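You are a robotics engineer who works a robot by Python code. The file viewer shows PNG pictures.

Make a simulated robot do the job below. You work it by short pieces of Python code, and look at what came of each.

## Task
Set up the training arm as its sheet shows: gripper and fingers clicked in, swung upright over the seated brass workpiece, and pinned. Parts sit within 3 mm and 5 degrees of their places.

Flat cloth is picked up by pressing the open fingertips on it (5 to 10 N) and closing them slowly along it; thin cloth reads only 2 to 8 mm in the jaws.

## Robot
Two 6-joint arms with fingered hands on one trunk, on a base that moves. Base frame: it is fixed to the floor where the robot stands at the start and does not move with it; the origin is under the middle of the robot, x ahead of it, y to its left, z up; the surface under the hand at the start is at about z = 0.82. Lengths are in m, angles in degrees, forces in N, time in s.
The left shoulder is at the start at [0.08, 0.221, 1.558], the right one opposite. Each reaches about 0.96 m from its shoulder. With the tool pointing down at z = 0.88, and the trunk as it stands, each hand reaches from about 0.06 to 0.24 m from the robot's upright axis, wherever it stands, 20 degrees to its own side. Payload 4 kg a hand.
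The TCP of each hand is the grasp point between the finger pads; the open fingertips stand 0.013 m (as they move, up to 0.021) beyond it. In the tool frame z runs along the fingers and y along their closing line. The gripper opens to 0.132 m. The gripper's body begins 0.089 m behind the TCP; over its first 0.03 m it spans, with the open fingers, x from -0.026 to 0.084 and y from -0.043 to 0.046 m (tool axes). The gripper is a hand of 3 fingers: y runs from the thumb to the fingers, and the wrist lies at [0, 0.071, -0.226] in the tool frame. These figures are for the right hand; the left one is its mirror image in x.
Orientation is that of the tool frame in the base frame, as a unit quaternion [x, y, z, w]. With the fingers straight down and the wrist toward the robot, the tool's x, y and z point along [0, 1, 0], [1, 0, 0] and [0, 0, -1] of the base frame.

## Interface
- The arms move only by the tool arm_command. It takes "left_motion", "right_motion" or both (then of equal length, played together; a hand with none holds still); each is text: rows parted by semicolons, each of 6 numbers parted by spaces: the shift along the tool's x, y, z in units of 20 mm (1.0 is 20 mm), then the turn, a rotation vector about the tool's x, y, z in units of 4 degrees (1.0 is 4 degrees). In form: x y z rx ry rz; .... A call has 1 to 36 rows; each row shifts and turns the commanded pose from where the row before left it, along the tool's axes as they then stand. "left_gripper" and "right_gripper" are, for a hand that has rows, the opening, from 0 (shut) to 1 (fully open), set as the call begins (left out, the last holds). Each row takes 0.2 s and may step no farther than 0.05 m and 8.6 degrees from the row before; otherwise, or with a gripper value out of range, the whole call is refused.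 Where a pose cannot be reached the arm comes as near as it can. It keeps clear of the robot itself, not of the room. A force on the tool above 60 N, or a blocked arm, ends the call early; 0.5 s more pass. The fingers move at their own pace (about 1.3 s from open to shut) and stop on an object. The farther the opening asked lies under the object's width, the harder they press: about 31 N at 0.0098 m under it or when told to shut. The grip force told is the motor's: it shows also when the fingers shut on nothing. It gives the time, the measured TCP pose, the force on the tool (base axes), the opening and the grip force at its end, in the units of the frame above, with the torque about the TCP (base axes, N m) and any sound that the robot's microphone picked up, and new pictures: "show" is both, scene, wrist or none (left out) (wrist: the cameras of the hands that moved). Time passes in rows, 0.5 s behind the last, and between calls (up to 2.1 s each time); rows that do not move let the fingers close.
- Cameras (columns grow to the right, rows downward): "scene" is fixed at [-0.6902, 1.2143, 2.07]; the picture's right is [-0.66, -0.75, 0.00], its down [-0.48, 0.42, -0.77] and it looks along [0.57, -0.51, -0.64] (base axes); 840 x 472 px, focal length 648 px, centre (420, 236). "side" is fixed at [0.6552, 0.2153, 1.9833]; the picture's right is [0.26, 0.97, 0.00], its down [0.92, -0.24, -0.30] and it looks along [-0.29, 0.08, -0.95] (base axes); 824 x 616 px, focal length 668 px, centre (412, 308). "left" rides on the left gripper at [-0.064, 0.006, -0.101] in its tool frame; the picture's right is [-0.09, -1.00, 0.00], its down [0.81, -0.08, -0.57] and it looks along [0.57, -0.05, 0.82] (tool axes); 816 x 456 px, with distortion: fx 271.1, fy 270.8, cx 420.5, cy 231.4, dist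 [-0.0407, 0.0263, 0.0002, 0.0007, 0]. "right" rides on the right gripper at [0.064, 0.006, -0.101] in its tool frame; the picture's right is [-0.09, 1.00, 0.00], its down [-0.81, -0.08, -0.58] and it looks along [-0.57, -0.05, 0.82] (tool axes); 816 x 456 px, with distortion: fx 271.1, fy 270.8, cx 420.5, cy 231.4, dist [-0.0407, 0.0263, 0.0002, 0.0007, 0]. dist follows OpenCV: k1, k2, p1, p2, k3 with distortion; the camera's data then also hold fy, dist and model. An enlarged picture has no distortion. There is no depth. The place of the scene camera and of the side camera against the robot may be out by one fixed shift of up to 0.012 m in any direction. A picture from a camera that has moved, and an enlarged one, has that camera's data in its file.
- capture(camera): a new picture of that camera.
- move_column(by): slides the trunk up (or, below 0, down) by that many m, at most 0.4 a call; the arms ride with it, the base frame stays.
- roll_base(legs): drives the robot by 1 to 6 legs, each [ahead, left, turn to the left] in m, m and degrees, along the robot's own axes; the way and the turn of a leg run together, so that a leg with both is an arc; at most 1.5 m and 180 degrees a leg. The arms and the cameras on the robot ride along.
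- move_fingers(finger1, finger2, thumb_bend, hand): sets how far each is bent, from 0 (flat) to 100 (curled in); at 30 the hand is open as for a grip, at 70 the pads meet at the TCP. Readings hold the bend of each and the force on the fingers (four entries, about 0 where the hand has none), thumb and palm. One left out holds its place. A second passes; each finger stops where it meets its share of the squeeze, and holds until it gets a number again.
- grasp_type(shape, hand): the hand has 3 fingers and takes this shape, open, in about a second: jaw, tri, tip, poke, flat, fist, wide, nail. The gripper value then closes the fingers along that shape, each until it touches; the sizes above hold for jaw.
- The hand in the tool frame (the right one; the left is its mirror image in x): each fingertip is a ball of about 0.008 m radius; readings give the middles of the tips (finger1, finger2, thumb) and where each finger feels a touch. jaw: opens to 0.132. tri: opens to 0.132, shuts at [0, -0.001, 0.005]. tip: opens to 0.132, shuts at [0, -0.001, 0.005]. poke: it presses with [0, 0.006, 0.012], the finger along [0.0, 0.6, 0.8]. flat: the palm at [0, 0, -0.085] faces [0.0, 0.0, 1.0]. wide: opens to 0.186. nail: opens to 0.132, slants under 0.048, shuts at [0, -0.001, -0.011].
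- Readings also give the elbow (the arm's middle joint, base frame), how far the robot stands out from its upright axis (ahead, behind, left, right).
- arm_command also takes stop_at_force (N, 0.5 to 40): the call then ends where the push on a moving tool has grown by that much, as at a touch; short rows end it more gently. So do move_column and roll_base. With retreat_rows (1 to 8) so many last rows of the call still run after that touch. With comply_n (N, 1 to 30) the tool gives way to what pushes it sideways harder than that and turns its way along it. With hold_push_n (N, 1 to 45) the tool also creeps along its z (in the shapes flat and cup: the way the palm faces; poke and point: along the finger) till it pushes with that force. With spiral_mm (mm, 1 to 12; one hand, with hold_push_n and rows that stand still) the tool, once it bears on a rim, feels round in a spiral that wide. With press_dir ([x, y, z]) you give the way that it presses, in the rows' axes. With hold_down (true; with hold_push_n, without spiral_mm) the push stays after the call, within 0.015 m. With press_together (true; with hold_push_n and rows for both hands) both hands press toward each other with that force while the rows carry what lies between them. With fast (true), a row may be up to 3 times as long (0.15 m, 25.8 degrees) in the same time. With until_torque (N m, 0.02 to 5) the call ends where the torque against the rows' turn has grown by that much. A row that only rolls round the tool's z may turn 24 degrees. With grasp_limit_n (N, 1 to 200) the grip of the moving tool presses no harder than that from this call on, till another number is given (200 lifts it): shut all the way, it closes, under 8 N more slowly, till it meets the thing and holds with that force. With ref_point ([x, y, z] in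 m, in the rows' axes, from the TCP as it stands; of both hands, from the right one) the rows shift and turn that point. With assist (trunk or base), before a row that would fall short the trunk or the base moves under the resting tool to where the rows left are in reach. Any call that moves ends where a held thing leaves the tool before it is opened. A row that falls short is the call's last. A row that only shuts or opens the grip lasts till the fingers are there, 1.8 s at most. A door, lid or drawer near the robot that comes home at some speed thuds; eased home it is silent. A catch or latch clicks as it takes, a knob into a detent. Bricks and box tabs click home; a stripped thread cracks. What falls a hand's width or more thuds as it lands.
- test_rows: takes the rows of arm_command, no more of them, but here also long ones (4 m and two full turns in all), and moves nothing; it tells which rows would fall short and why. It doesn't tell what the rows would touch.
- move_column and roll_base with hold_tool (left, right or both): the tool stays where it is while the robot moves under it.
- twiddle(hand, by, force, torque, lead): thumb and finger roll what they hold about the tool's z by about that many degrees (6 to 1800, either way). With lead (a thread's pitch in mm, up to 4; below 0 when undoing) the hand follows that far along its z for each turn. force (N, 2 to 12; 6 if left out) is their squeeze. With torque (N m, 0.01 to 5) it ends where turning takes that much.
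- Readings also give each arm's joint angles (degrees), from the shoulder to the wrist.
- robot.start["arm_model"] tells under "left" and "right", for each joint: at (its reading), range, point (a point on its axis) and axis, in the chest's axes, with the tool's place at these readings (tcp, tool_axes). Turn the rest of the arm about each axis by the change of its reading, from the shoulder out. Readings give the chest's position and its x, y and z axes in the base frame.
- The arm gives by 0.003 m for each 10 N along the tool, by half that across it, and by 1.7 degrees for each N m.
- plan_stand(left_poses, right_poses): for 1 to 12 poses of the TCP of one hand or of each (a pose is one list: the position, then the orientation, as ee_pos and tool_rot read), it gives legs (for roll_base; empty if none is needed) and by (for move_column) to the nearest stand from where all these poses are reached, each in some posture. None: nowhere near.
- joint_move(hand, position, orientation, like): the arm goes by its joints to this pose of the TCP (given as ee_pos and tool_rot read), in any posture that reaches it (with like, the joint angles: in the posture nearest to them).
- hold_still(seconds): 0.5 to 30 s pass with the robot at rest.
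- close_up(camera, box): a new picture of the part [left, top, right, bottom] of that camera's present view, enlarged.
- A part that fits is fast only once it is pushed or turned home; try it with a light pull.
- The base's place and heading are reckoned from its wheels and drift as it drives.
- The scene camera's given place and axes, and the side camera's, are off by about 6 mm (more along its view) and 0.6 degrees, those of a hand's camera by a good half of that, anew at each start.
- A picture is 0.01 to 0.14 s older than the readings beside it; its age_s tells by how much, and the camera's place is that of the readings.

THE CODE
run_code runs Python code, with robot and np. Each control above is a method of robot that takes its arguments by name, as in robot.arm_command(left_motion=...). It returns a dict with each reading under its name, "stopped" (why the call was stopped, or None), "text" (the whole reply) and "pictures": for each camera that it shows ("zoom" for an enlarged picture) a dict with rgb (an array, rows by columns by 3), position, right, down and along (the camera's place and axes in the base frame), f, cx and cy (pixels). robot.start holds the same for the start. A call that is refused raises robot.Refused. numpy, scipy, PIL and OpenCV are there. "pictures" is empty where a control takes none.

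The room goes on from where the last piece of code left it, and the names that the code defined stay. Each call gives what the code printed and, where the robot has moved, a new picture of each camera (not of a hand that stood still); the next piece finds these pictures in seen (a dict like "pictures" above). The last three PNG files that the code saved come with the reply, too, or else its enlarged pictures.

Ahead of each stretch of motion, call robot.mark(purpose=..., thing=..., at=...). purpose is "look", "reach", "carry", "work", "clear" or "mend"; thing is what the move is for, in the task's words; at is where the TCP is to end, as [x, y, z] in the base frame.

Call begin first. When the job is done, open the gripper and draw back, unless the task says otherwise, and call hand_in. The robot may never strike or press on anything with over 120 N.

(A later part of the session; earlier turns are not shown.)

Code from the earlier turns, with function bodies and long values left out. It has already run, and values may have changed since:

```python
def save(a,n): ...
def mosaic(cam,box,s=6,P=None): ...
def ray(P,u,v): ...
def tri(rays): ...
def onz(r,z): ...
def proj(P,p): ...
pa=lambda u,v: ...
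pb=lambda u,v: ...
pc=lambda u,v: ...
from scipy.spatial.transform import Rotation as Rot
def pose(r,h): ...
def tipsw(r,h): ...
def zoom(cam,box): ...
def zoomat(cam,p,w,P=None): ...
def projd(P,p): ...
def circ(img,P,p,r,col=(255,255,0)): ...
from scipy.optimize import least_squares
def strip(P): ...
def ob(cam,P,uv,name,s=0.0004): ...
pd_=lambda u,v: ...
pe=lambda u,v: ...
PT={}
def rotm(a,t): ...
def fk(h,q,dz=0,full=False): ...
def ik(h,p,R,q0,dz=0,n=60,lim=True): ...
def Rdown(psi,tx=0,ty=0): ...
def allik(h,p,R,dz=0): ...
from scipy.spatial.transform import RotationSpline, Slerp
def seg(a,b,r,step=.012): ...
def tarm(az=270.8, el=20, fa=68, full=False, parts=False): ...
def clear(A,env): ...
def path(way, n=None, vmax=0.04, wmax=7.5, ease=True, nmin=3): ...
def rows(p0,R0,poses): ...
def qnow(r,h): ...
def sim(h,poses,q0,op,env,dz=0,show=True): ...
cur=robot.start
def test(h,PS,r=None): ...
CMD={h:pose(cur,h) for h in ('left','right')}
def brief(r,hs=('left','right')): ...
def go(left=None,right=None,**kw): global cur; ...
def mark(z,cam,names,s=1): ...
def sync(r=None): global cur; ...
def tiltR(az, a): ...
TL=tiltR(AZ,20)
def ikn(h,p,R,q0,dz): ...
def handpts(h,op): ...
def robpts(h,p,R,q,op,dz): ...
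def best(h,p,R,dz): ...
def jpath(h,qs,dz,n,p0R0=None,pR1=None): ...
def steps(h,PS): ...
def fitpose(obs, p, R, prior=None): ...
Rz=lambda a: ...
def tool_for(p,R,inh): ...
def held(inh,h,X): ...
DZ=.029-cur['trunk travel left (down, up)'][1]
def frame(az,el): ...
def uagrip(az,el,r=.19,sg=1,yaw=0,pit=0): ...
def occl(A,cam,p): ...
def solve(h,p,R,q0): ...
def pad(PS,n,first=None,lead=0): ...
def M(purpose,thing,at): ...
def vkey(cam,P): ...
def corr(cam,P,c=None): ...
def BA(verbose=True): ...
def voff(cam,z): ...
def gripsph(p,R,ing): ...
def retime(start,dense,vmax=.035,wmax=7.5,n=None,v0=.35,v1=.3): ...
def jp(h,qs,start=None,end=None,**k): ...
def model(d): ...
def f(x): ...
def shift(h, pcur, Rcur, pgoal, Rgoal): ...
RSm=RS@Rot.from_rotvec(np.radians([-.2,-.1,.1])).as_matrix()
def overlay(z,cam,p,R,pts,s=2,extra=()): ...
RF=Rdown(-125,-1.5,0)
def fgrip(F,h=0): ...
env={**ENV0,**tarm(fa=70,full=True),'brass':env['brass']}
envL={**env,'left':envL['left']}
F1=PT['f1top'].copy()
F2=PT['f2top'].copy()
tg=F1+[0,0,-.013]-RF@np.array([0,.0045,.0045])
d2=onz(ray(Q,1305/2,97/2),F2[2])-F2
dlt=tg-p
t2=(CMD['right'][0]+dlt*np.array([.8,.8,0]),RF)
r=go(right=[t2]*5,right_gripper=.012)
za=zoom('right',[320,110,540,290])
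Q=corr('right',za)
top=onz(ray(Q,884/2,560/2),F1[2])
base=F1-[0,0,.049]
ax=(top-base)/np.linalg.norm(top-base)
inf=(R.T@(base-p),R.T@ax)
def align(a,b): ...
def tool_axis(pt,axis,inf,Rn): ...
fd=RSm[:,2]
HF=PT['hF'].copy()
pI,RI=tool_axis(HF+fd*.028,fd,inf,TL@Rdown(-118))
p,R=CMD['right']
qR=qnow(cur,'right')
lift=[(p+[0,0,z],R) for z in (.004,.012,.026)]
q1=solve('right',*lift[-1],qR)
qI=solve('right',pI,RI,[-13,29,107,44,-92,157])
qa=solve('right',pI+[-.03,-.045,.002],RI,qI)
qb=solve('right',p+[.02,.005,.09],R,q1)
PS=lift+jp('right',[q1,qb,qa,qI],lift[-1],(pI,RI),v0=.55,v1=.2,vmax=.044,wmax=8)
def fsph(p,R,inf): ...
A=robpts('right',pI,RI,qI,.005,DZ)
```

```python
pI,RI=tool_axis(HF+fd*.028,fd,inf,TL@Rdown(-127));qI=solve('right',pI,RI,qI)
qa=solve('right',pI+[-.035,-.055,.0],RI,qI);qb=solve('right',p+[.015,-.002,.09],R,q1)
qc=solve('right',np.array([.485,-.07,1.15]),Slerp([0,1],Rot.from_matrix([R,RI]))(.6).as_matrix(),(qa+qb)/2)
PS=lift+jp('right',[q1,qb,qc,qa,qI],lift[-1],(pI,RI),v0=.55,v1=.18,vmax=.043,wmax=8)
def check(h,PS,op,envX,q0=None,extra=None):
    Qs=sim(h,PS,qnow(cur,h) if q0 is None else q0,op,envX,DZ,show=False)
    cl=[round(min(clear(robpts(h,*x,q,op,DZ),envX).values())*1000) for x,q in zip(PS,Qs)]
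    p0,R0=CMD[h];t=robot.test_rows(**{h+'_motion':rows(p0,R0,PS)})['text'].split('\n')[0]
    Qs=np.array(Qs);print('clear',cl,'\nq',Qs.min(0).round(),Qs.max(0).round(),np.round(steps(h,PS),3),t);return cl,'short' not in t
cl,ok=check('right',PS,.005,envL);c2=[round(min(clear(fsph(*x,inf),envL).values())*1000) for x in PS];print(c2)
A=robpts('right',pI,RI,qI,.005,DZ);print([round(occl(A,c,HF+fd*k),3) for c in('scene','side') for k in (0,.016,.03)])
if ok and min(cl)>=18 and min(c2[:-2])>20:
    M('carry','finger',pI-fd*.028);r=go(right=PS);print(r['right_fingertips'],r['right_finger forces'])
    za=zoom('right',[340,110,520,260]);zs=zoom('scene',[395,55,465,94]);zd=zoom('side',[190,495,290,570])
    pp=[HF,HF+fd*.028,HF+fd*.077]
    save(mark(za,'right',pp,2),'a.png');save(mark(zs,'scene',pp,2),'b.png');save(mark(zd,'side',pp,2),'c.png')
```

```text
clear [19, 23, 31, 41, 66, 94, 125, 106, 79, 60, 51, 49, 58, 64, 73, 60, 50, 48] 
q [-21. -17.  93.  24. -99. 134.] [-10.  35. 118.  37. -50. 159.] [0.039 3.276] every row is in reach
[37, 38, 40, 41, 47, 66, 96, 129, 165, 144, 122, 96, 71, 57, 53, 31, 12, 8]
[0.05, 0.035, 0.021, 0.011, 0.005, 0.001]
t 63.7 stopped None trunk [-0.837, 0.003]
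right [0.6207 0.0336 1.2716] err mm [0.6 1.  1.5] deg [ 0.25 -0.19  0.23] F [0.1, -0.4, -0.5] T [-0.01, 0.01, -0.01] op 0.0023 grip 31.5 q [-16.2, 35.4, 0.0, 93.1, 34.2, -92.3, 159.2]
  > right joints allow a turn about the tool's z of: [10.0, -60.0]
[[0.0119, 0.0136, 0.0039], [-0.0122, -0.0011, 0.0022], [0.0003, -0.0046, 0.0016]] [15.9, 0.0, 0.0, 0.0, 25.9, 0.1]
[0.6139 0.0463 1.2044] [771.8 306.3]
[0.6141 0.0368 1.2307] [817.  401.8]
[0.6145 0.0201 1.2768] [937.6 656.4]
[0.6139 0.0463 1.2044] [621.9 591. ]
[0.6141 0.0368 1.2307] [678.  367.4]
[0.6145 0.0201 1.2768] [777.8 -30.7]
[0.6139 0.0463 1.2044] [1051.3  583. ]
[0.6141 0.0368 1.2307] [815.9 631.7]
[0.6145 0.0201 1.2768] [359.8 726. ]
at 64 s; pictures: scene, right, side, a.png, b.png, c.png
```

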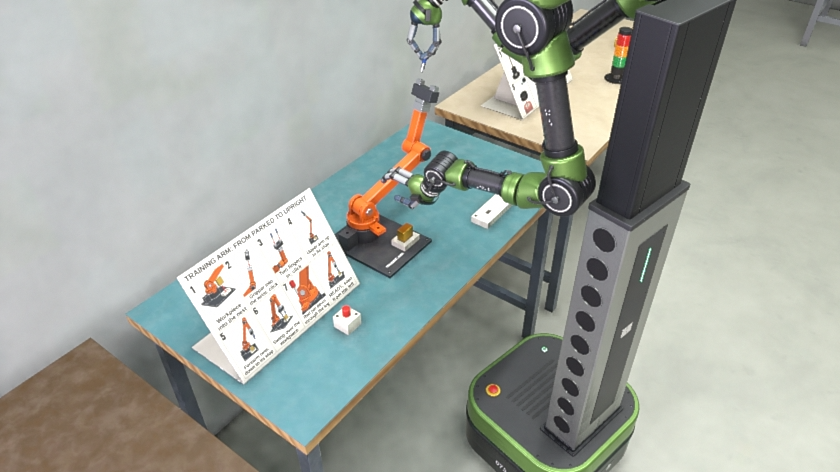

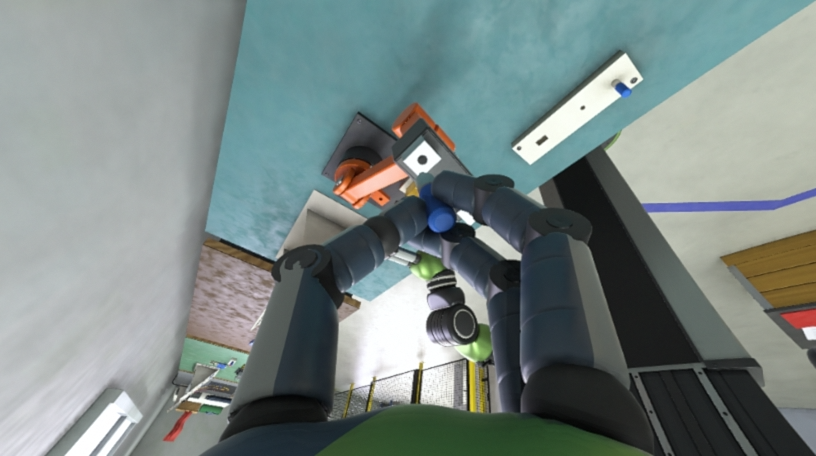

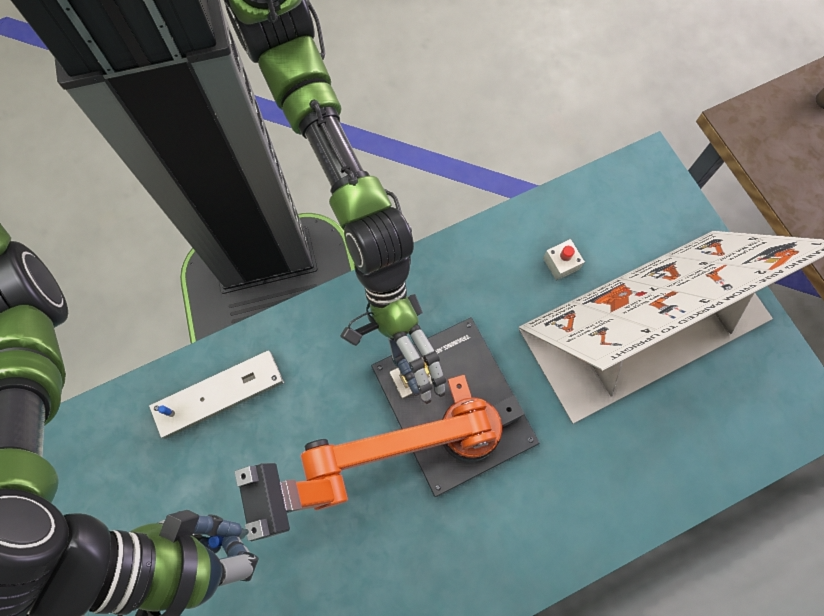

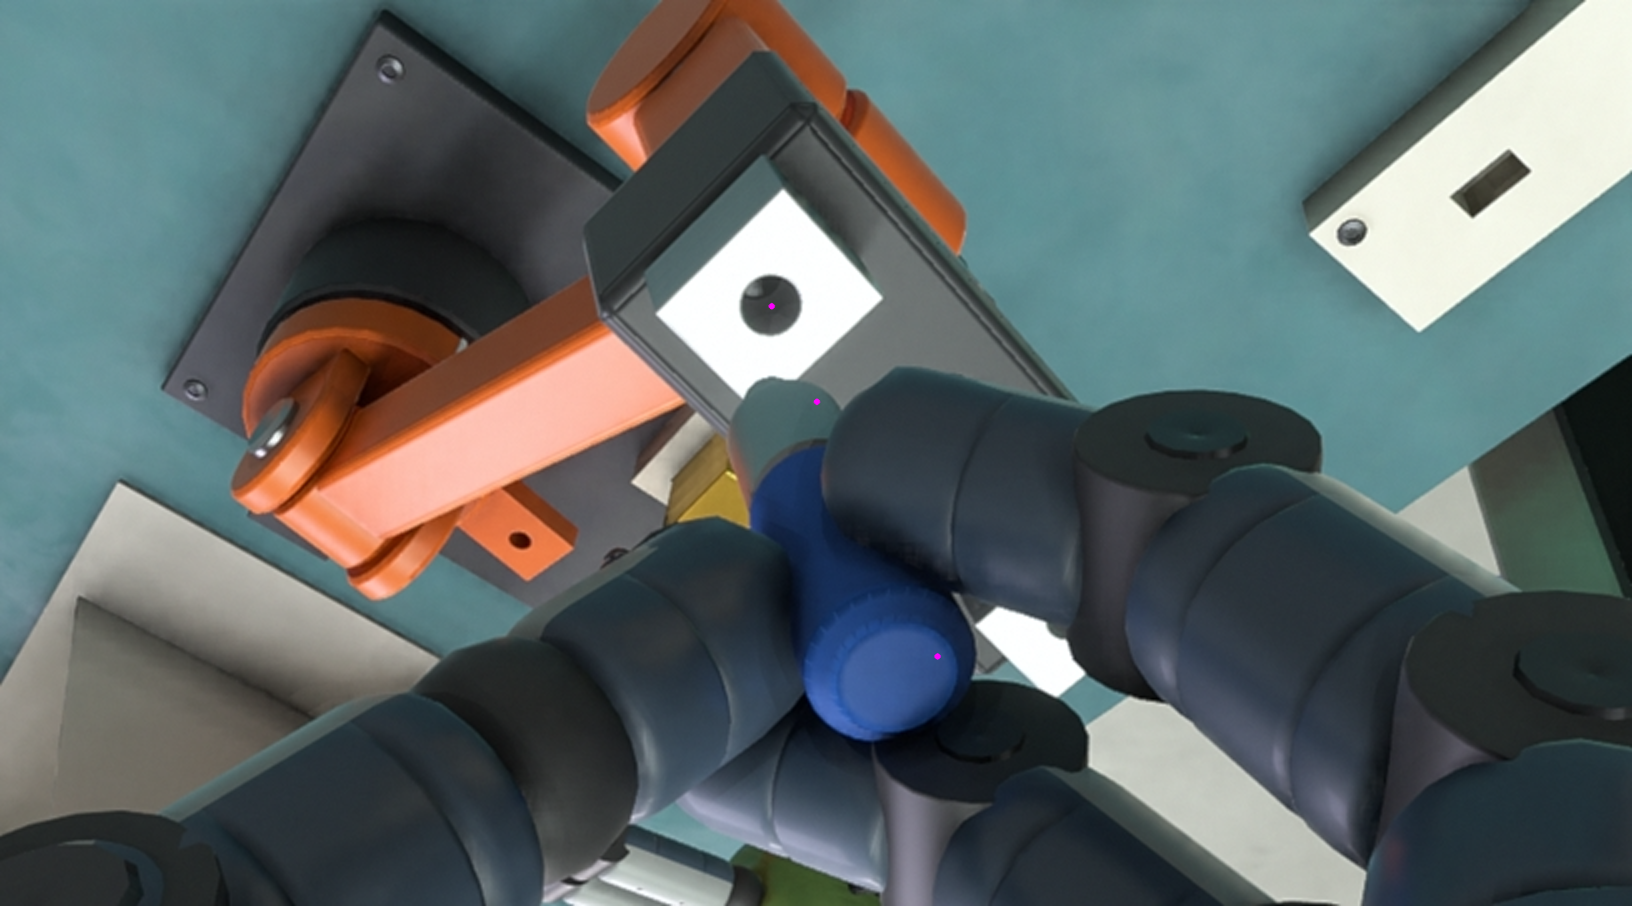

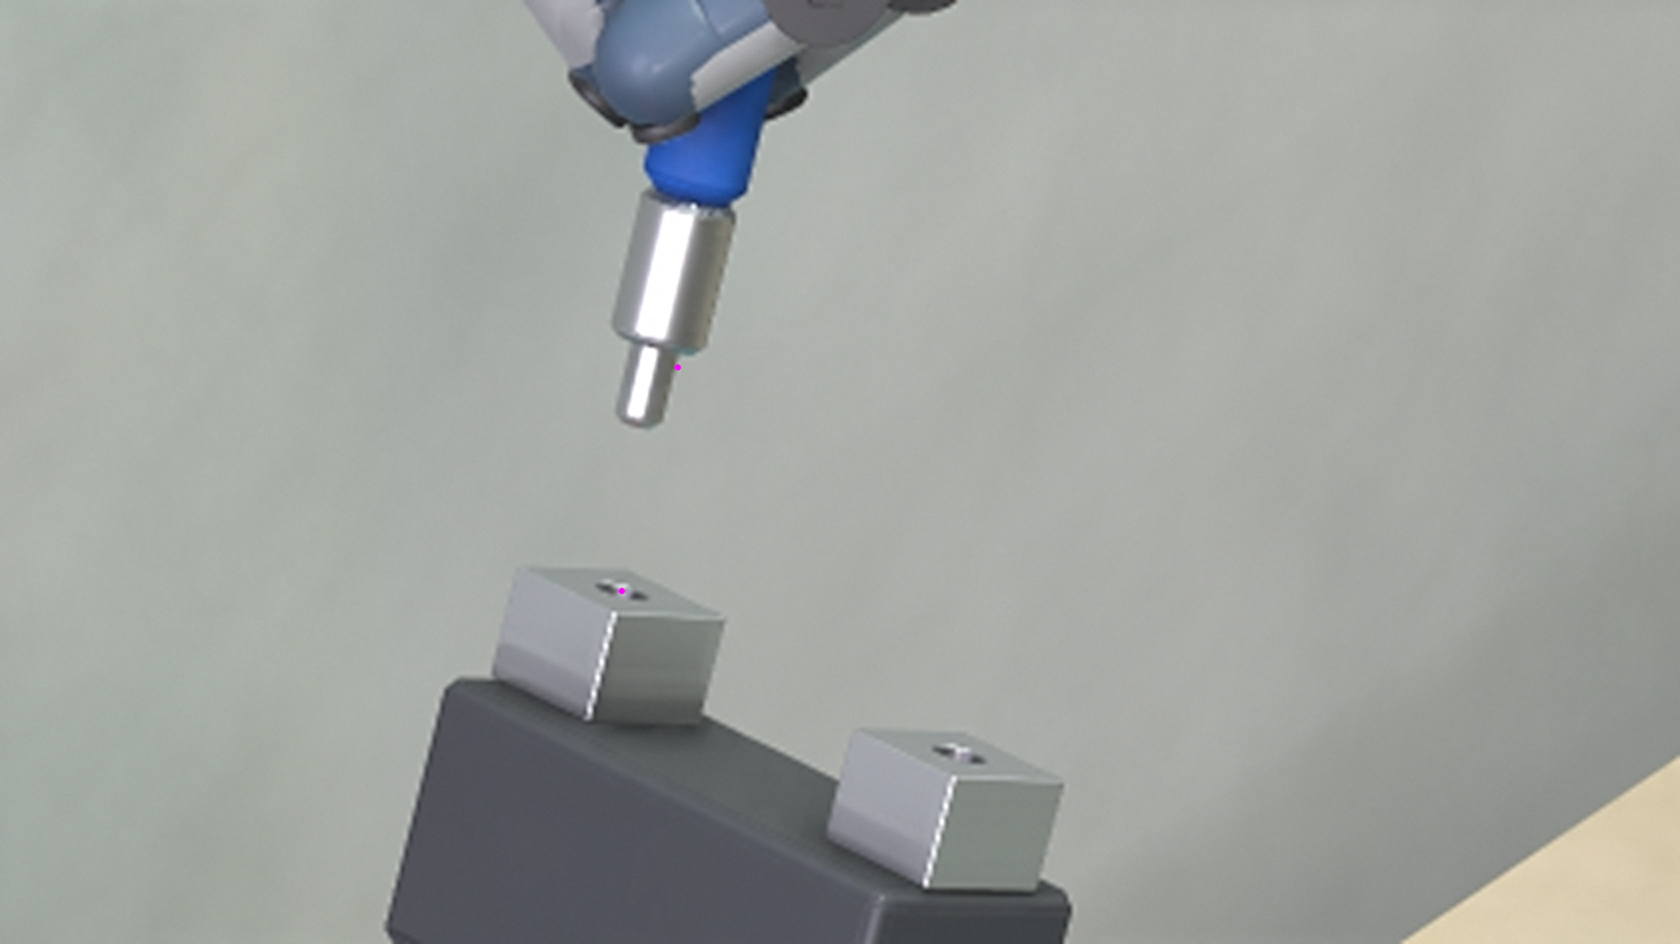

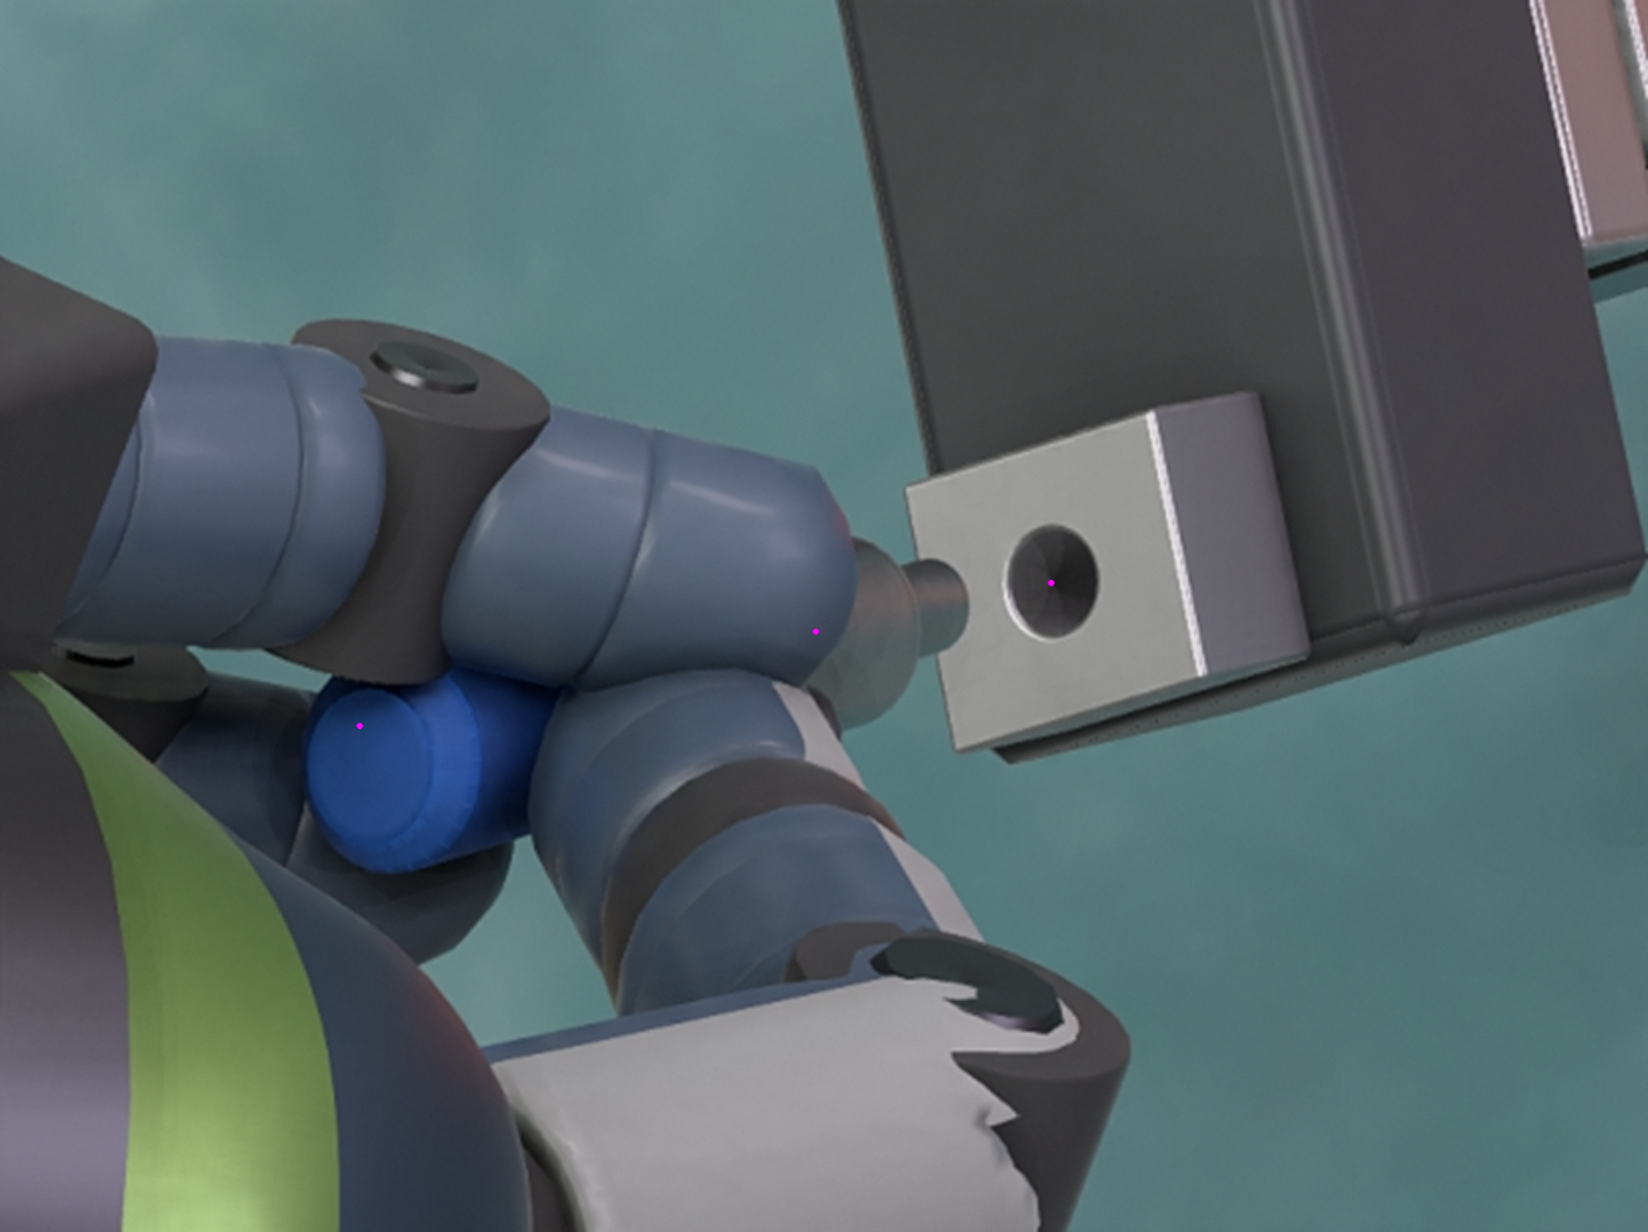

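```python
def fitaxis(obs,b0,a0):
    # obs: (cam data, pixel, distance along the axis from the shoulder, sigma)
    e1=np.cross(a0,[1,0,0.]);e1/=np.linalg.norm(e1);e2=np.cross(a0,e1);rs=[ray(o[0],*(np.array(o[1])/2)) for o in obs]
    def un(x): a=a0+x[3]*e1+x[4]*e2;return b0+x[:3],a/np.linalg.norm(a)
    def f(x):
        b,a=un(x);return np.concatenate([np.cross(b+a*o[2]-c,d)/o[3] for o,(c,d) in zip(obs,rs)])
    s=least_squares(f,np.zeros(5),x_scale=.001);print('res',np.round([np.linalg.norm(e)*o[3]*1000 for e,o in zip(s.fun.reshape(-1,3),obs)],2));return un(s.x)
QH,QS,QD=corr('right',za),corr('scene',zs),corr('side',zd)
T2=lambda *a:tri([ray(P,*(np.array(uv)/2)) for P,uv in a])
for nm,x in (('tip',T2((QS,(638,422)),(QD,(934,605)))),('shoulder',T2((QS,(658,340)),(QD,(843,631)),(QH,(784,428)))),('top',T2((QD,(369,766)),(QH,(898,677))))): print(nm,RSm.T@(x[0]-HF)*1000,np.round(x[1],4))
b_,a_=fitaxis([(QS,(638,422),-.0102,.0002),(QD,(934,605),-.0102,.0003),(QS,(658,340),0,.0002),(QD,(843,631),0,.0004),(QH,(784,428),0,.0004),(QD,(369,766),.049,.0003),(QH,(898,677),.049,.0003),(QS,(688,200),.0172,.0003)],HF+fd*.03,fd)
print(RSm.T@(b_-HF)*1000,np.degrees(RSm.T@a_),RSm.T@(b_-a_*.0102-HF)*1000)
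```

```text
tip [-4.3816  0.2117 20.9914] [0. 0.]
shoulder [-3.6922  1.0244 30.7507] [0.0002 0.0004 0.0005]
top [-2.3864  2.6884 80.013 ] [0.0001 0.0001]
res [0.12 0.26 0.07 0.23 0.78 0.24 0.05 0.4 ]
[-3.8627  0.8435 31.0005] [ 1.6768  2.2299 57.2278] [-4.1613  0.4465 20.8126]
at 64 s; pictures: none, as the robot has not moved
```

```python
PL_=.0102
def aim(h,b,a,hole,axis,gap,k=1.):
    dR=align(a,axis);return shift(h,b-a*PL_,np.eye(3),hole+axis*gap,dR)
r=go(right=path([CMD['right'],aim('right',b_,a_,HF,fd,.003)],n=4))
zs=zoom('scene',[395,60,465,99]);zd=zoom('side',[200,495,300,570]);za=zoom('right',[340,110,520,260])
pp=[HF,HF+fd*.003,HF+fd*(.003+PL_),HF+fd*(.003+PL_+.049)]
save(mark(za,'right',pp,2),'a.png');save(mark(zs,'scene',pp,2),'b.png');save(mark(zd,'side',pp,2),'c.png')
```

```text
t 64.9 stopped None trunk [-0.837, 0.003]
right [0.6172 0.0367 1.2525] err mm [-0.5  0.7  0.1] deg [-0.1   0.1   0.37] F [-0.9, -0.3, 0.1] T [-0.01, 0.02, -0.01] op 0.0023 grip 31.4 q [-17.5, 33.0, 0.0, 94.2, 31.2, -90.1, 157.8]
  > right joints allow a turn about the tool's z of: [10.0, -60.0]
[0.6139 0.0463 1.2044] [760.7 405.6]
[0.6139 0.0453 1.2072] [765.2 415.5]
[0.614  0.0418 1.2168] [781.7 451.7]
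[0.6144 0.0252 1.2629] [894.7 700. ]
[0.6139 0.0463 1.2044] [621.9 471. ]
[0.6139 0.0453 1.2072] [627.9 447.2]
[0.614  0.0418 1.2168] [648.2 366. ]
[0.6144 0.0252 1.2629] [747.4 -29.5]
[0.6139 0.0463 1.2044] [887.1 583. ]
[0.6139 0.0453 1.2072] [862.7 588. ]
[0.614  0.0418 1.2168] [778.2 605.5]
[0.6144 0.0252 1.2629] [339.8 696.2]
at 65 s; pictures: scene, right, side, a.png, b.png, c.png
```

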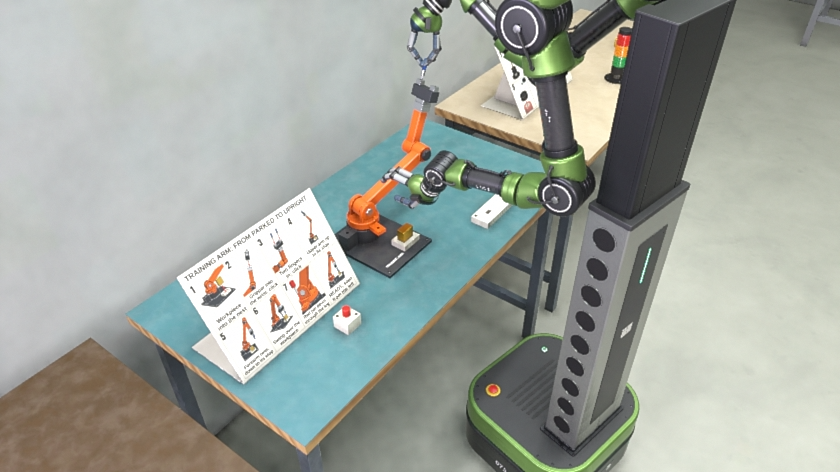

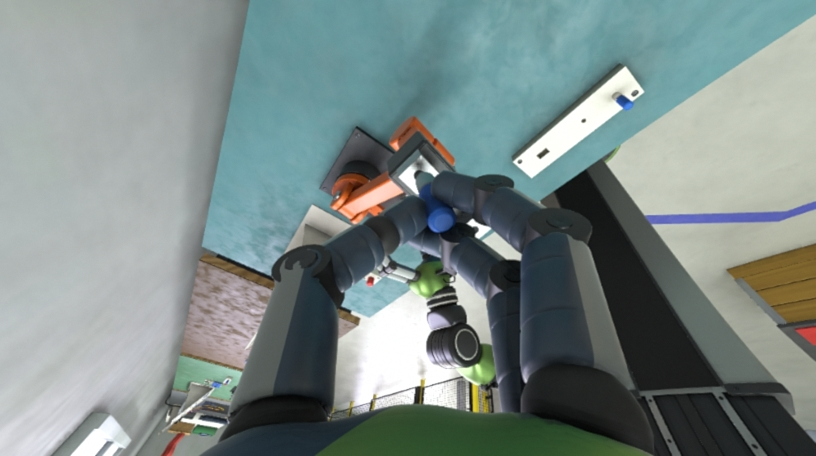

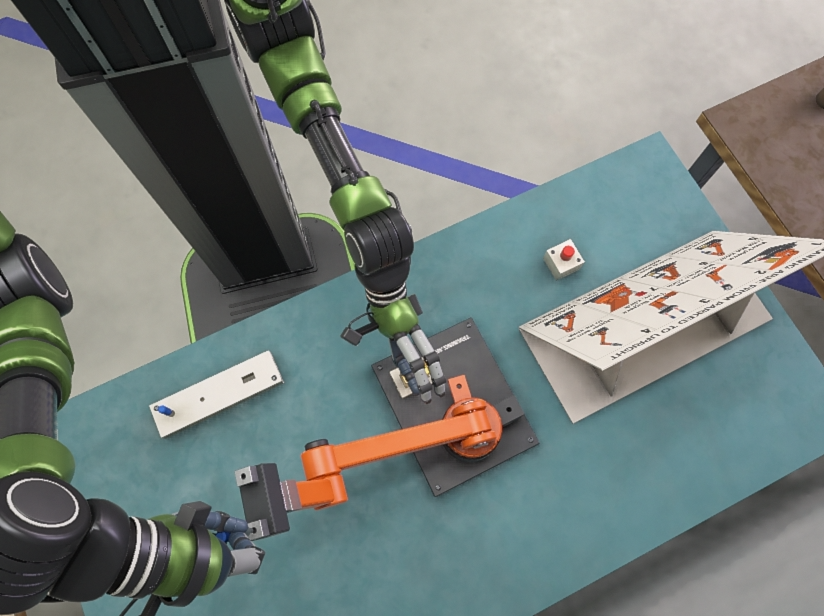

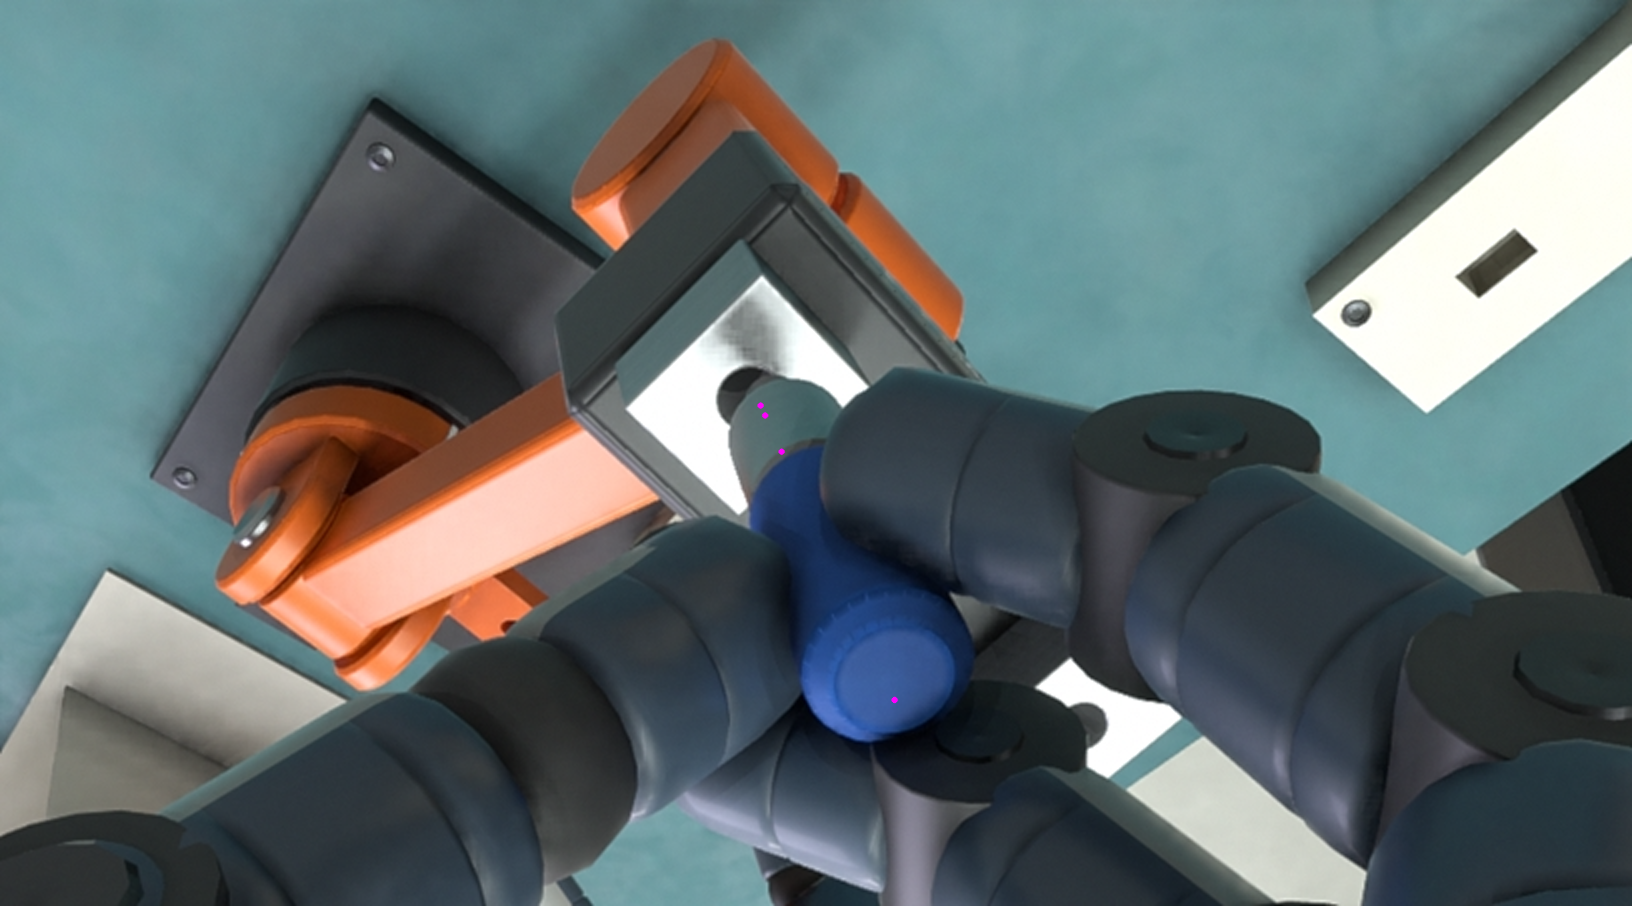

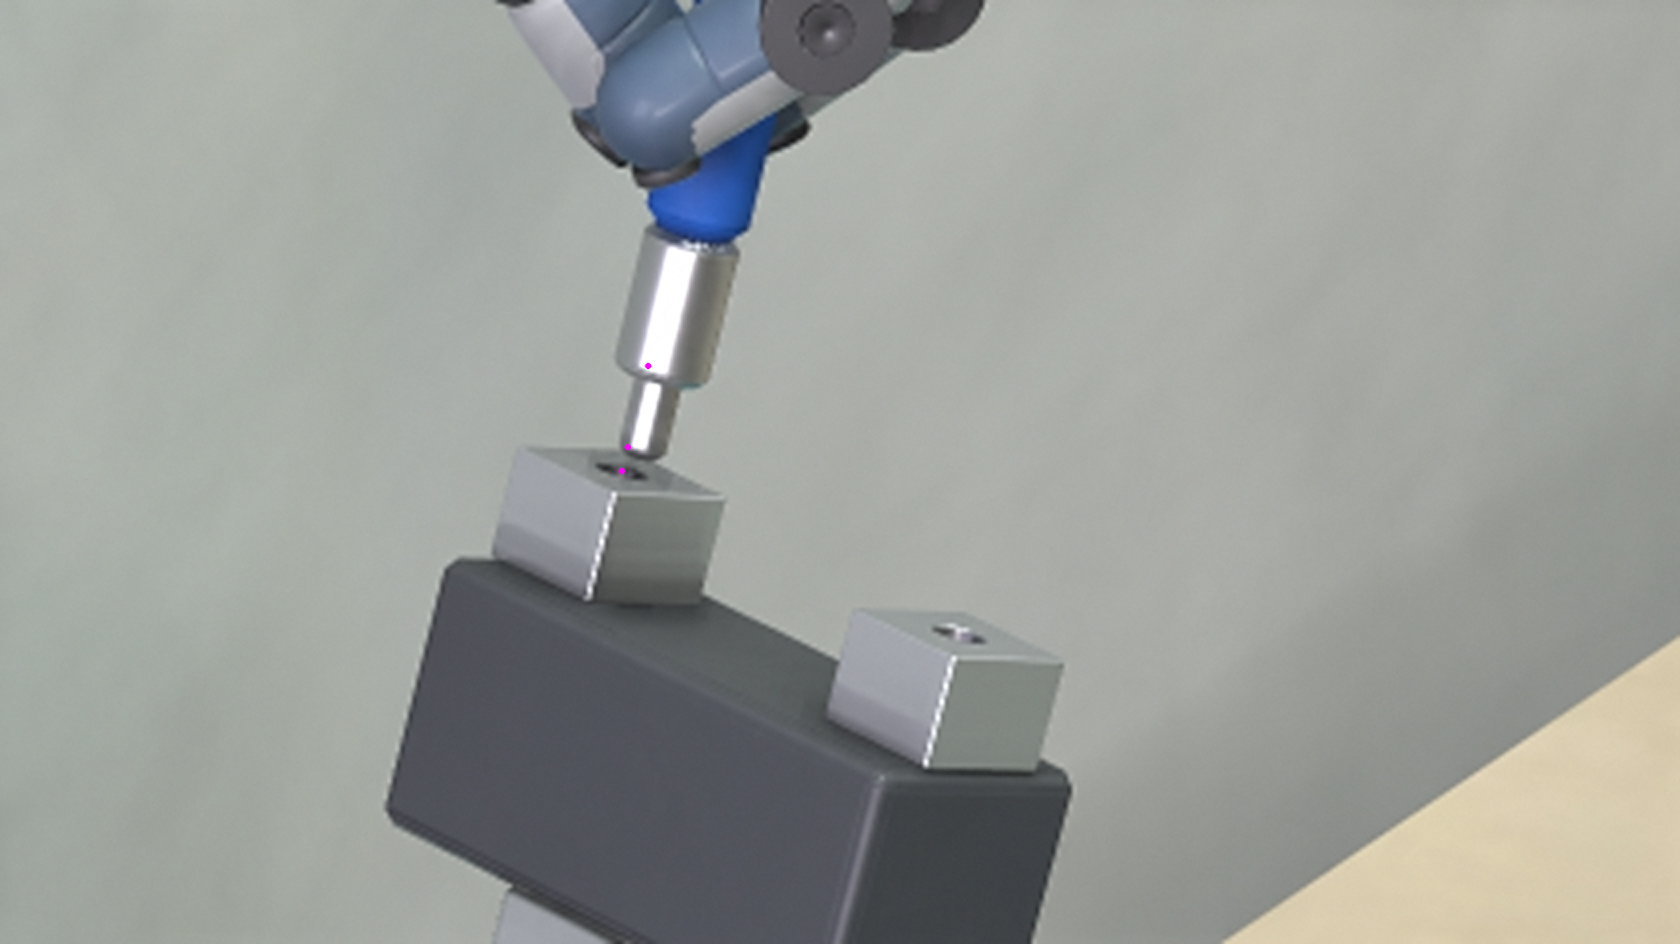

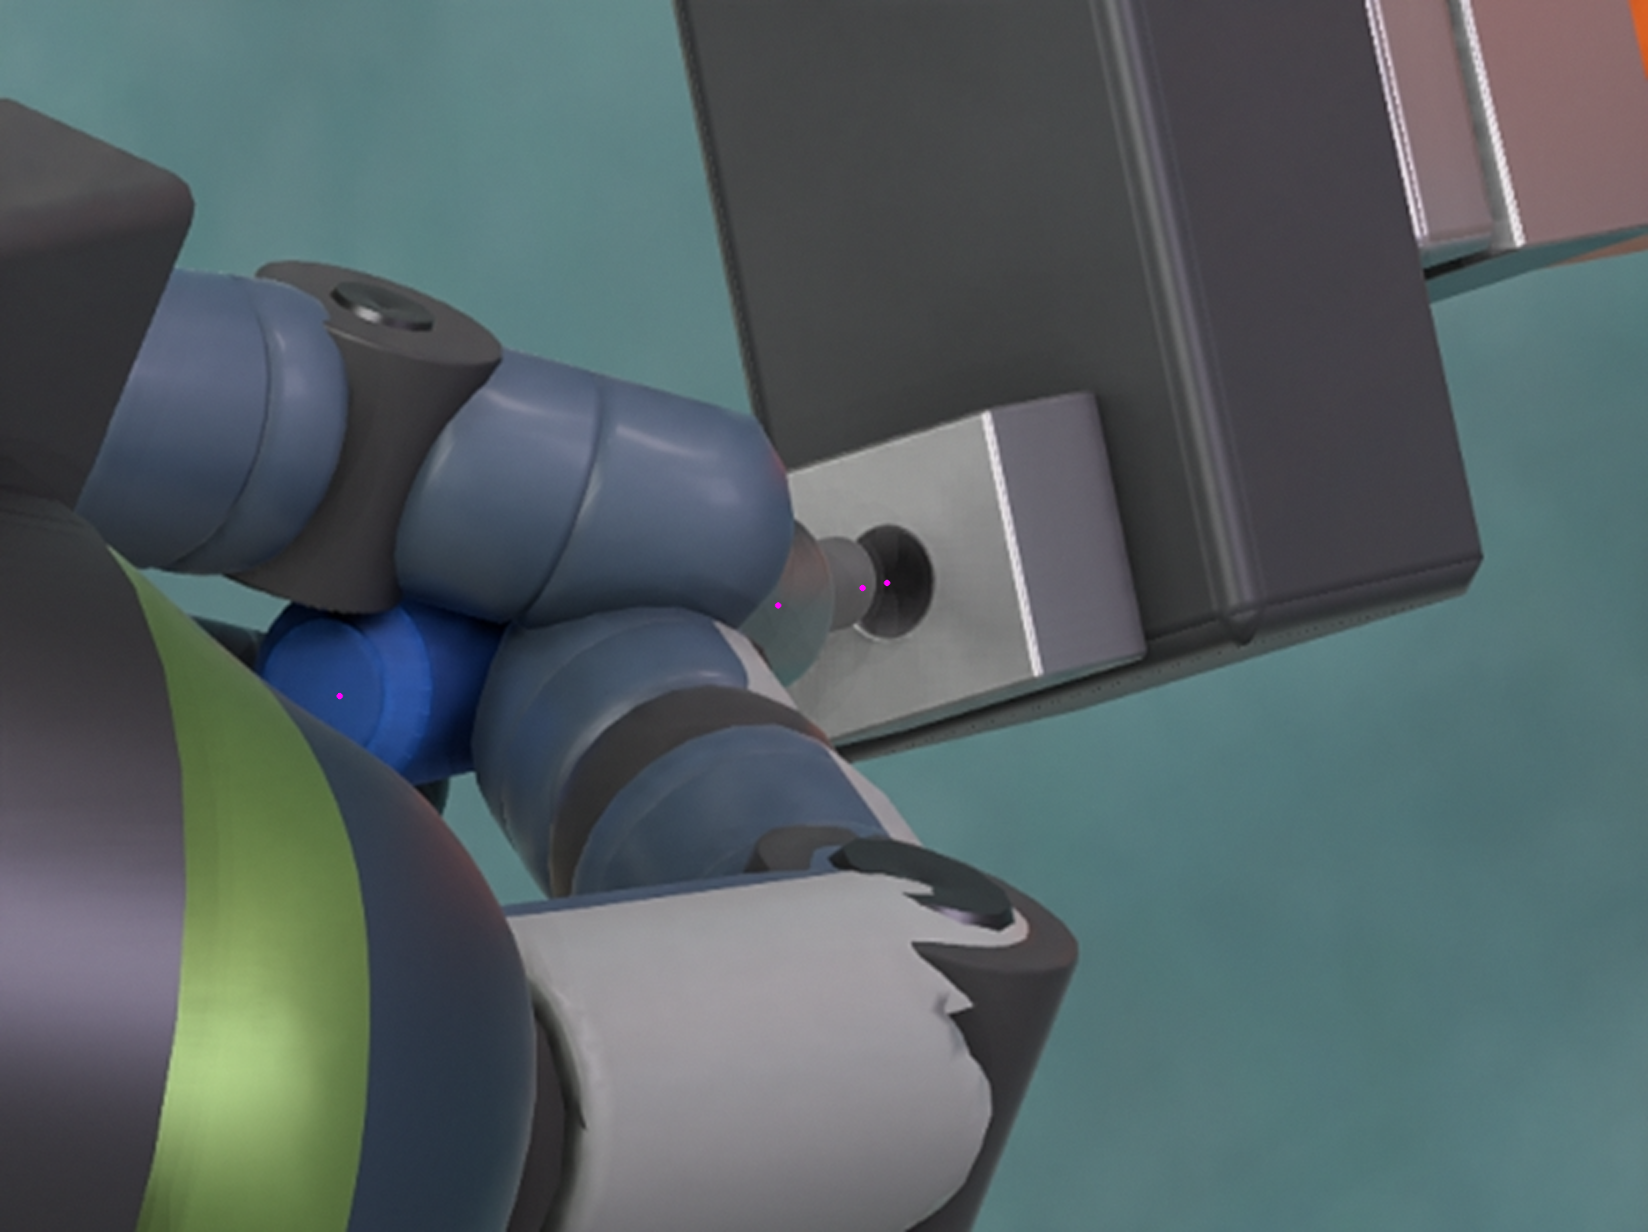

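```python
QH,QS,QD=corr('right',za),corr('scene',zs),corr('side',zd)
x=T2((QS,(642,454)),(QD,(841,583)));e=RSm.T@(x[0]-HF);print(e*1000,x[1])
x2=T2((QS,(662,374)),(QD,(755,602)));print(RSm.T@(x2[0]-HF)*1000,x2[1])
p,R=CMD['right'];tg=p-RSm@np.array([e[0]*.9,e[1]*.9,e[2]-.0015])
r=go(right=[((p+tg)/2,R),(tg,R)])
zs=zoom('scene',[395,60,465,99]);zd=zoom('side',[200,495,300,570])
pp=[HF,HF+fd*.0015,HF+fd*(.0015+PL_),HF+fd*(.0015+PL_+.049)]
save(np.hstack([mark(zs,'scene',pp,2)[100:700,400:1000],mark(zd,'side',pp,2)[300:900,500:1200]]),'b.png')
```

```text
[ 1.9149 -0.7719  2.4423] [2.3844238243856288e-05, 2.3844238243919317e-05]
[ 2.0888 -0.6701 12.4797] [3.668126154595346e-05, 3.668126154617143e-05]
t 65.6 stopped None trunk [-0.837, 0.003]
right [0.6189 0.0369 1.2523] err mm [ 0.5 -1.   0.2] deg [-0.1   0.1   0.37] F [-0.4, -0.2, 0.3] T [-0.03, 0.0, -0.01] op 0.0024 grip 31.0 q [-17.6, 33.2, 0.0, 93.9, 31.1, -90.0, 157.8]
  > right joints allow a turn about the tool's z of: [10.0, -60.0]
[0.6139 0.0463 1.2044] [621.9 471. ]
[0.6139 0.0458 1.2058] [624.9 459.1]
[0.614  0.0423 1.2154] [645.2 377.9]
[0.6144 0.0257 1.2614] [744.3 -17.3]
[0.6139 0.0463 1.2044] [887.1 583. ]
[0.6139 0.0458 1.2058] [874.9 585.5]
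[0.614  0.0423 1.2154] [790.8 602.9]
[0.6144 0.0257 1.2614] [354.1 693.2]
at 66 s; pictures: scene, side, b.png
```

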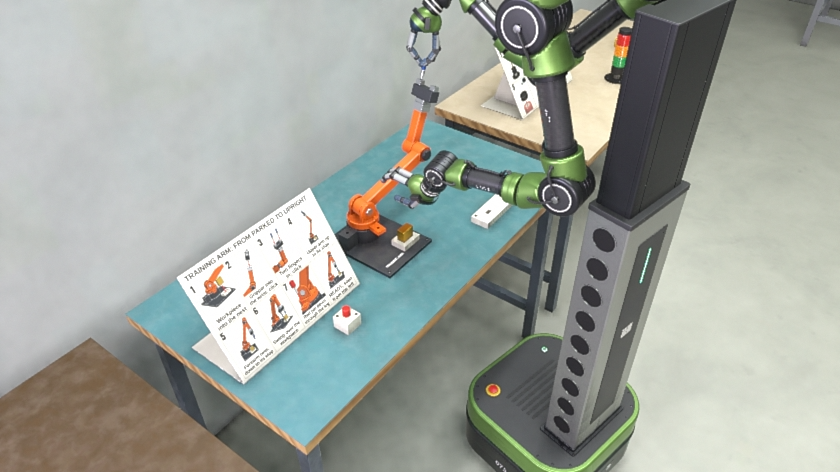

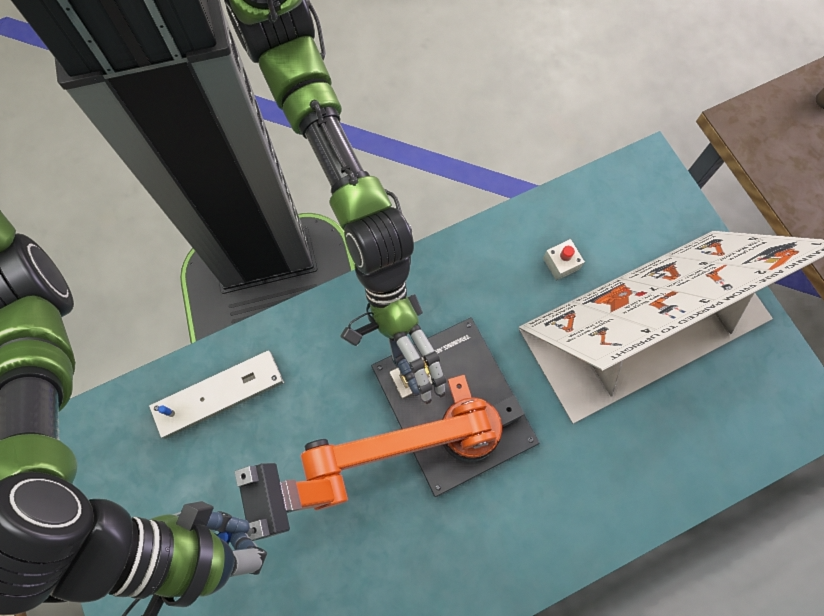

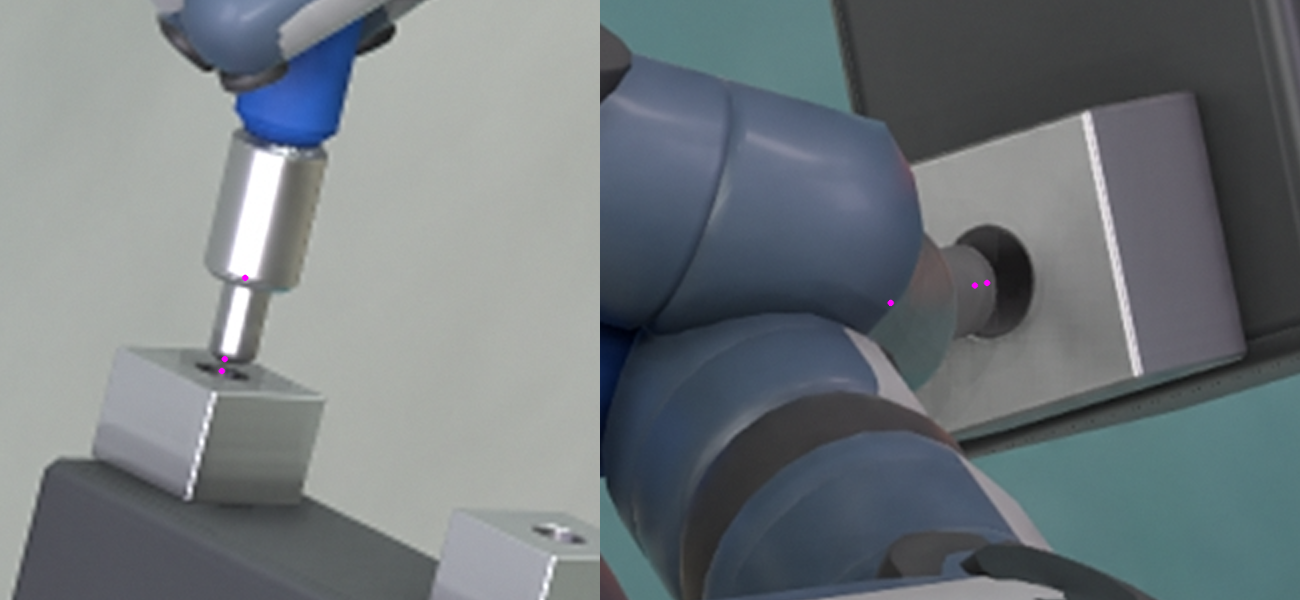

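```python
QS,QD=corr('scene',zs),corr('side',zd)
x=T2((QS,(632,458)),(QD,(861,591)));e=RSm.T@(x[0]-HF);print(e*1000,x[1])
p,R=CMD['right'];pstart=pose(cur,'right')[0];off=-RSm@np.array([e[0],e[1],0])*.6
M('work','finger',pstart-fd*.012)
PS=[(p+off-fd*d,R) for d in (.001,.003,.005,.007,.009,.011,.013,.015,.017)]
r=go(right=PS,stop_at_force=10)
print('moved',RSm.T@(pose(cur,'right')[0]-pstart)*1000,'F',RSm.T@np.array(r['right_contact_force']),r['right_finger forces'])
zs=zoom('scene',[395,60,465,99]);zd=zoom('side',[200,495,300,570])
pp=[HF,HF+fd*.0172,HF+fd*.049]
save(np.hstack([mark(zs,'scene',pp,2)[100:700,400:1000],mark(zd,'side',pp,2)[300:900,400:1200]]),'b.png')
```

```text
[1.1167 0.027  1.6359] [8.969738350599334e-05, 8.96973835059649e-05]
t 68.3 stopped stopped in row 9 (right hand): the force on the tool changed by as much as was asked; the commanded pose now lies on the row's line, as far along as the tool got trunk [-0.837, 0.003]
right [0.6186 0.0425 1.2426] err mm [ 0.4 -1.9  6.3] deg [ 0.08 -0.08  0.35] F [-0.2, -1.8, 2.5] T [0.03, 0.02, -0.02] op 0.001 grip 31.1 q [-18.2, 32.6, 0.0, 92.9, 30.7, -88.2, 157.4]
  > right joints allow a turn about the tool's z of: [10.0, -60.0]
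  > heard: snap
  > stopped in row 9 (right hand): the force on the tool changed by as much as was asked; the commanded pose now lies on the row's line, as far along as the tool got
moved [ -1.9677  -0.1799 -11.0289] F [ 0.8384 -0.2369  2.9616] [18.5, 0.0, 0.0, 0.0, 27.7, 0.1]
[0.6139 0.0463 1.2044] [621.9 471. ]
[0.614  0.0405 1.2205] [656.2 334. ]
[0.6143 0.0296 1.2504] [720.5  77.9]
[0.6139 0.0463 1.2044] [887.1 583. ]
[0.614  0.0405 1.2205] [744.5 612.5]
[0.6143 0.0296 1.2504] [463.6 670.6]
at 68 s; pictures: scene, right, side, b.png
```

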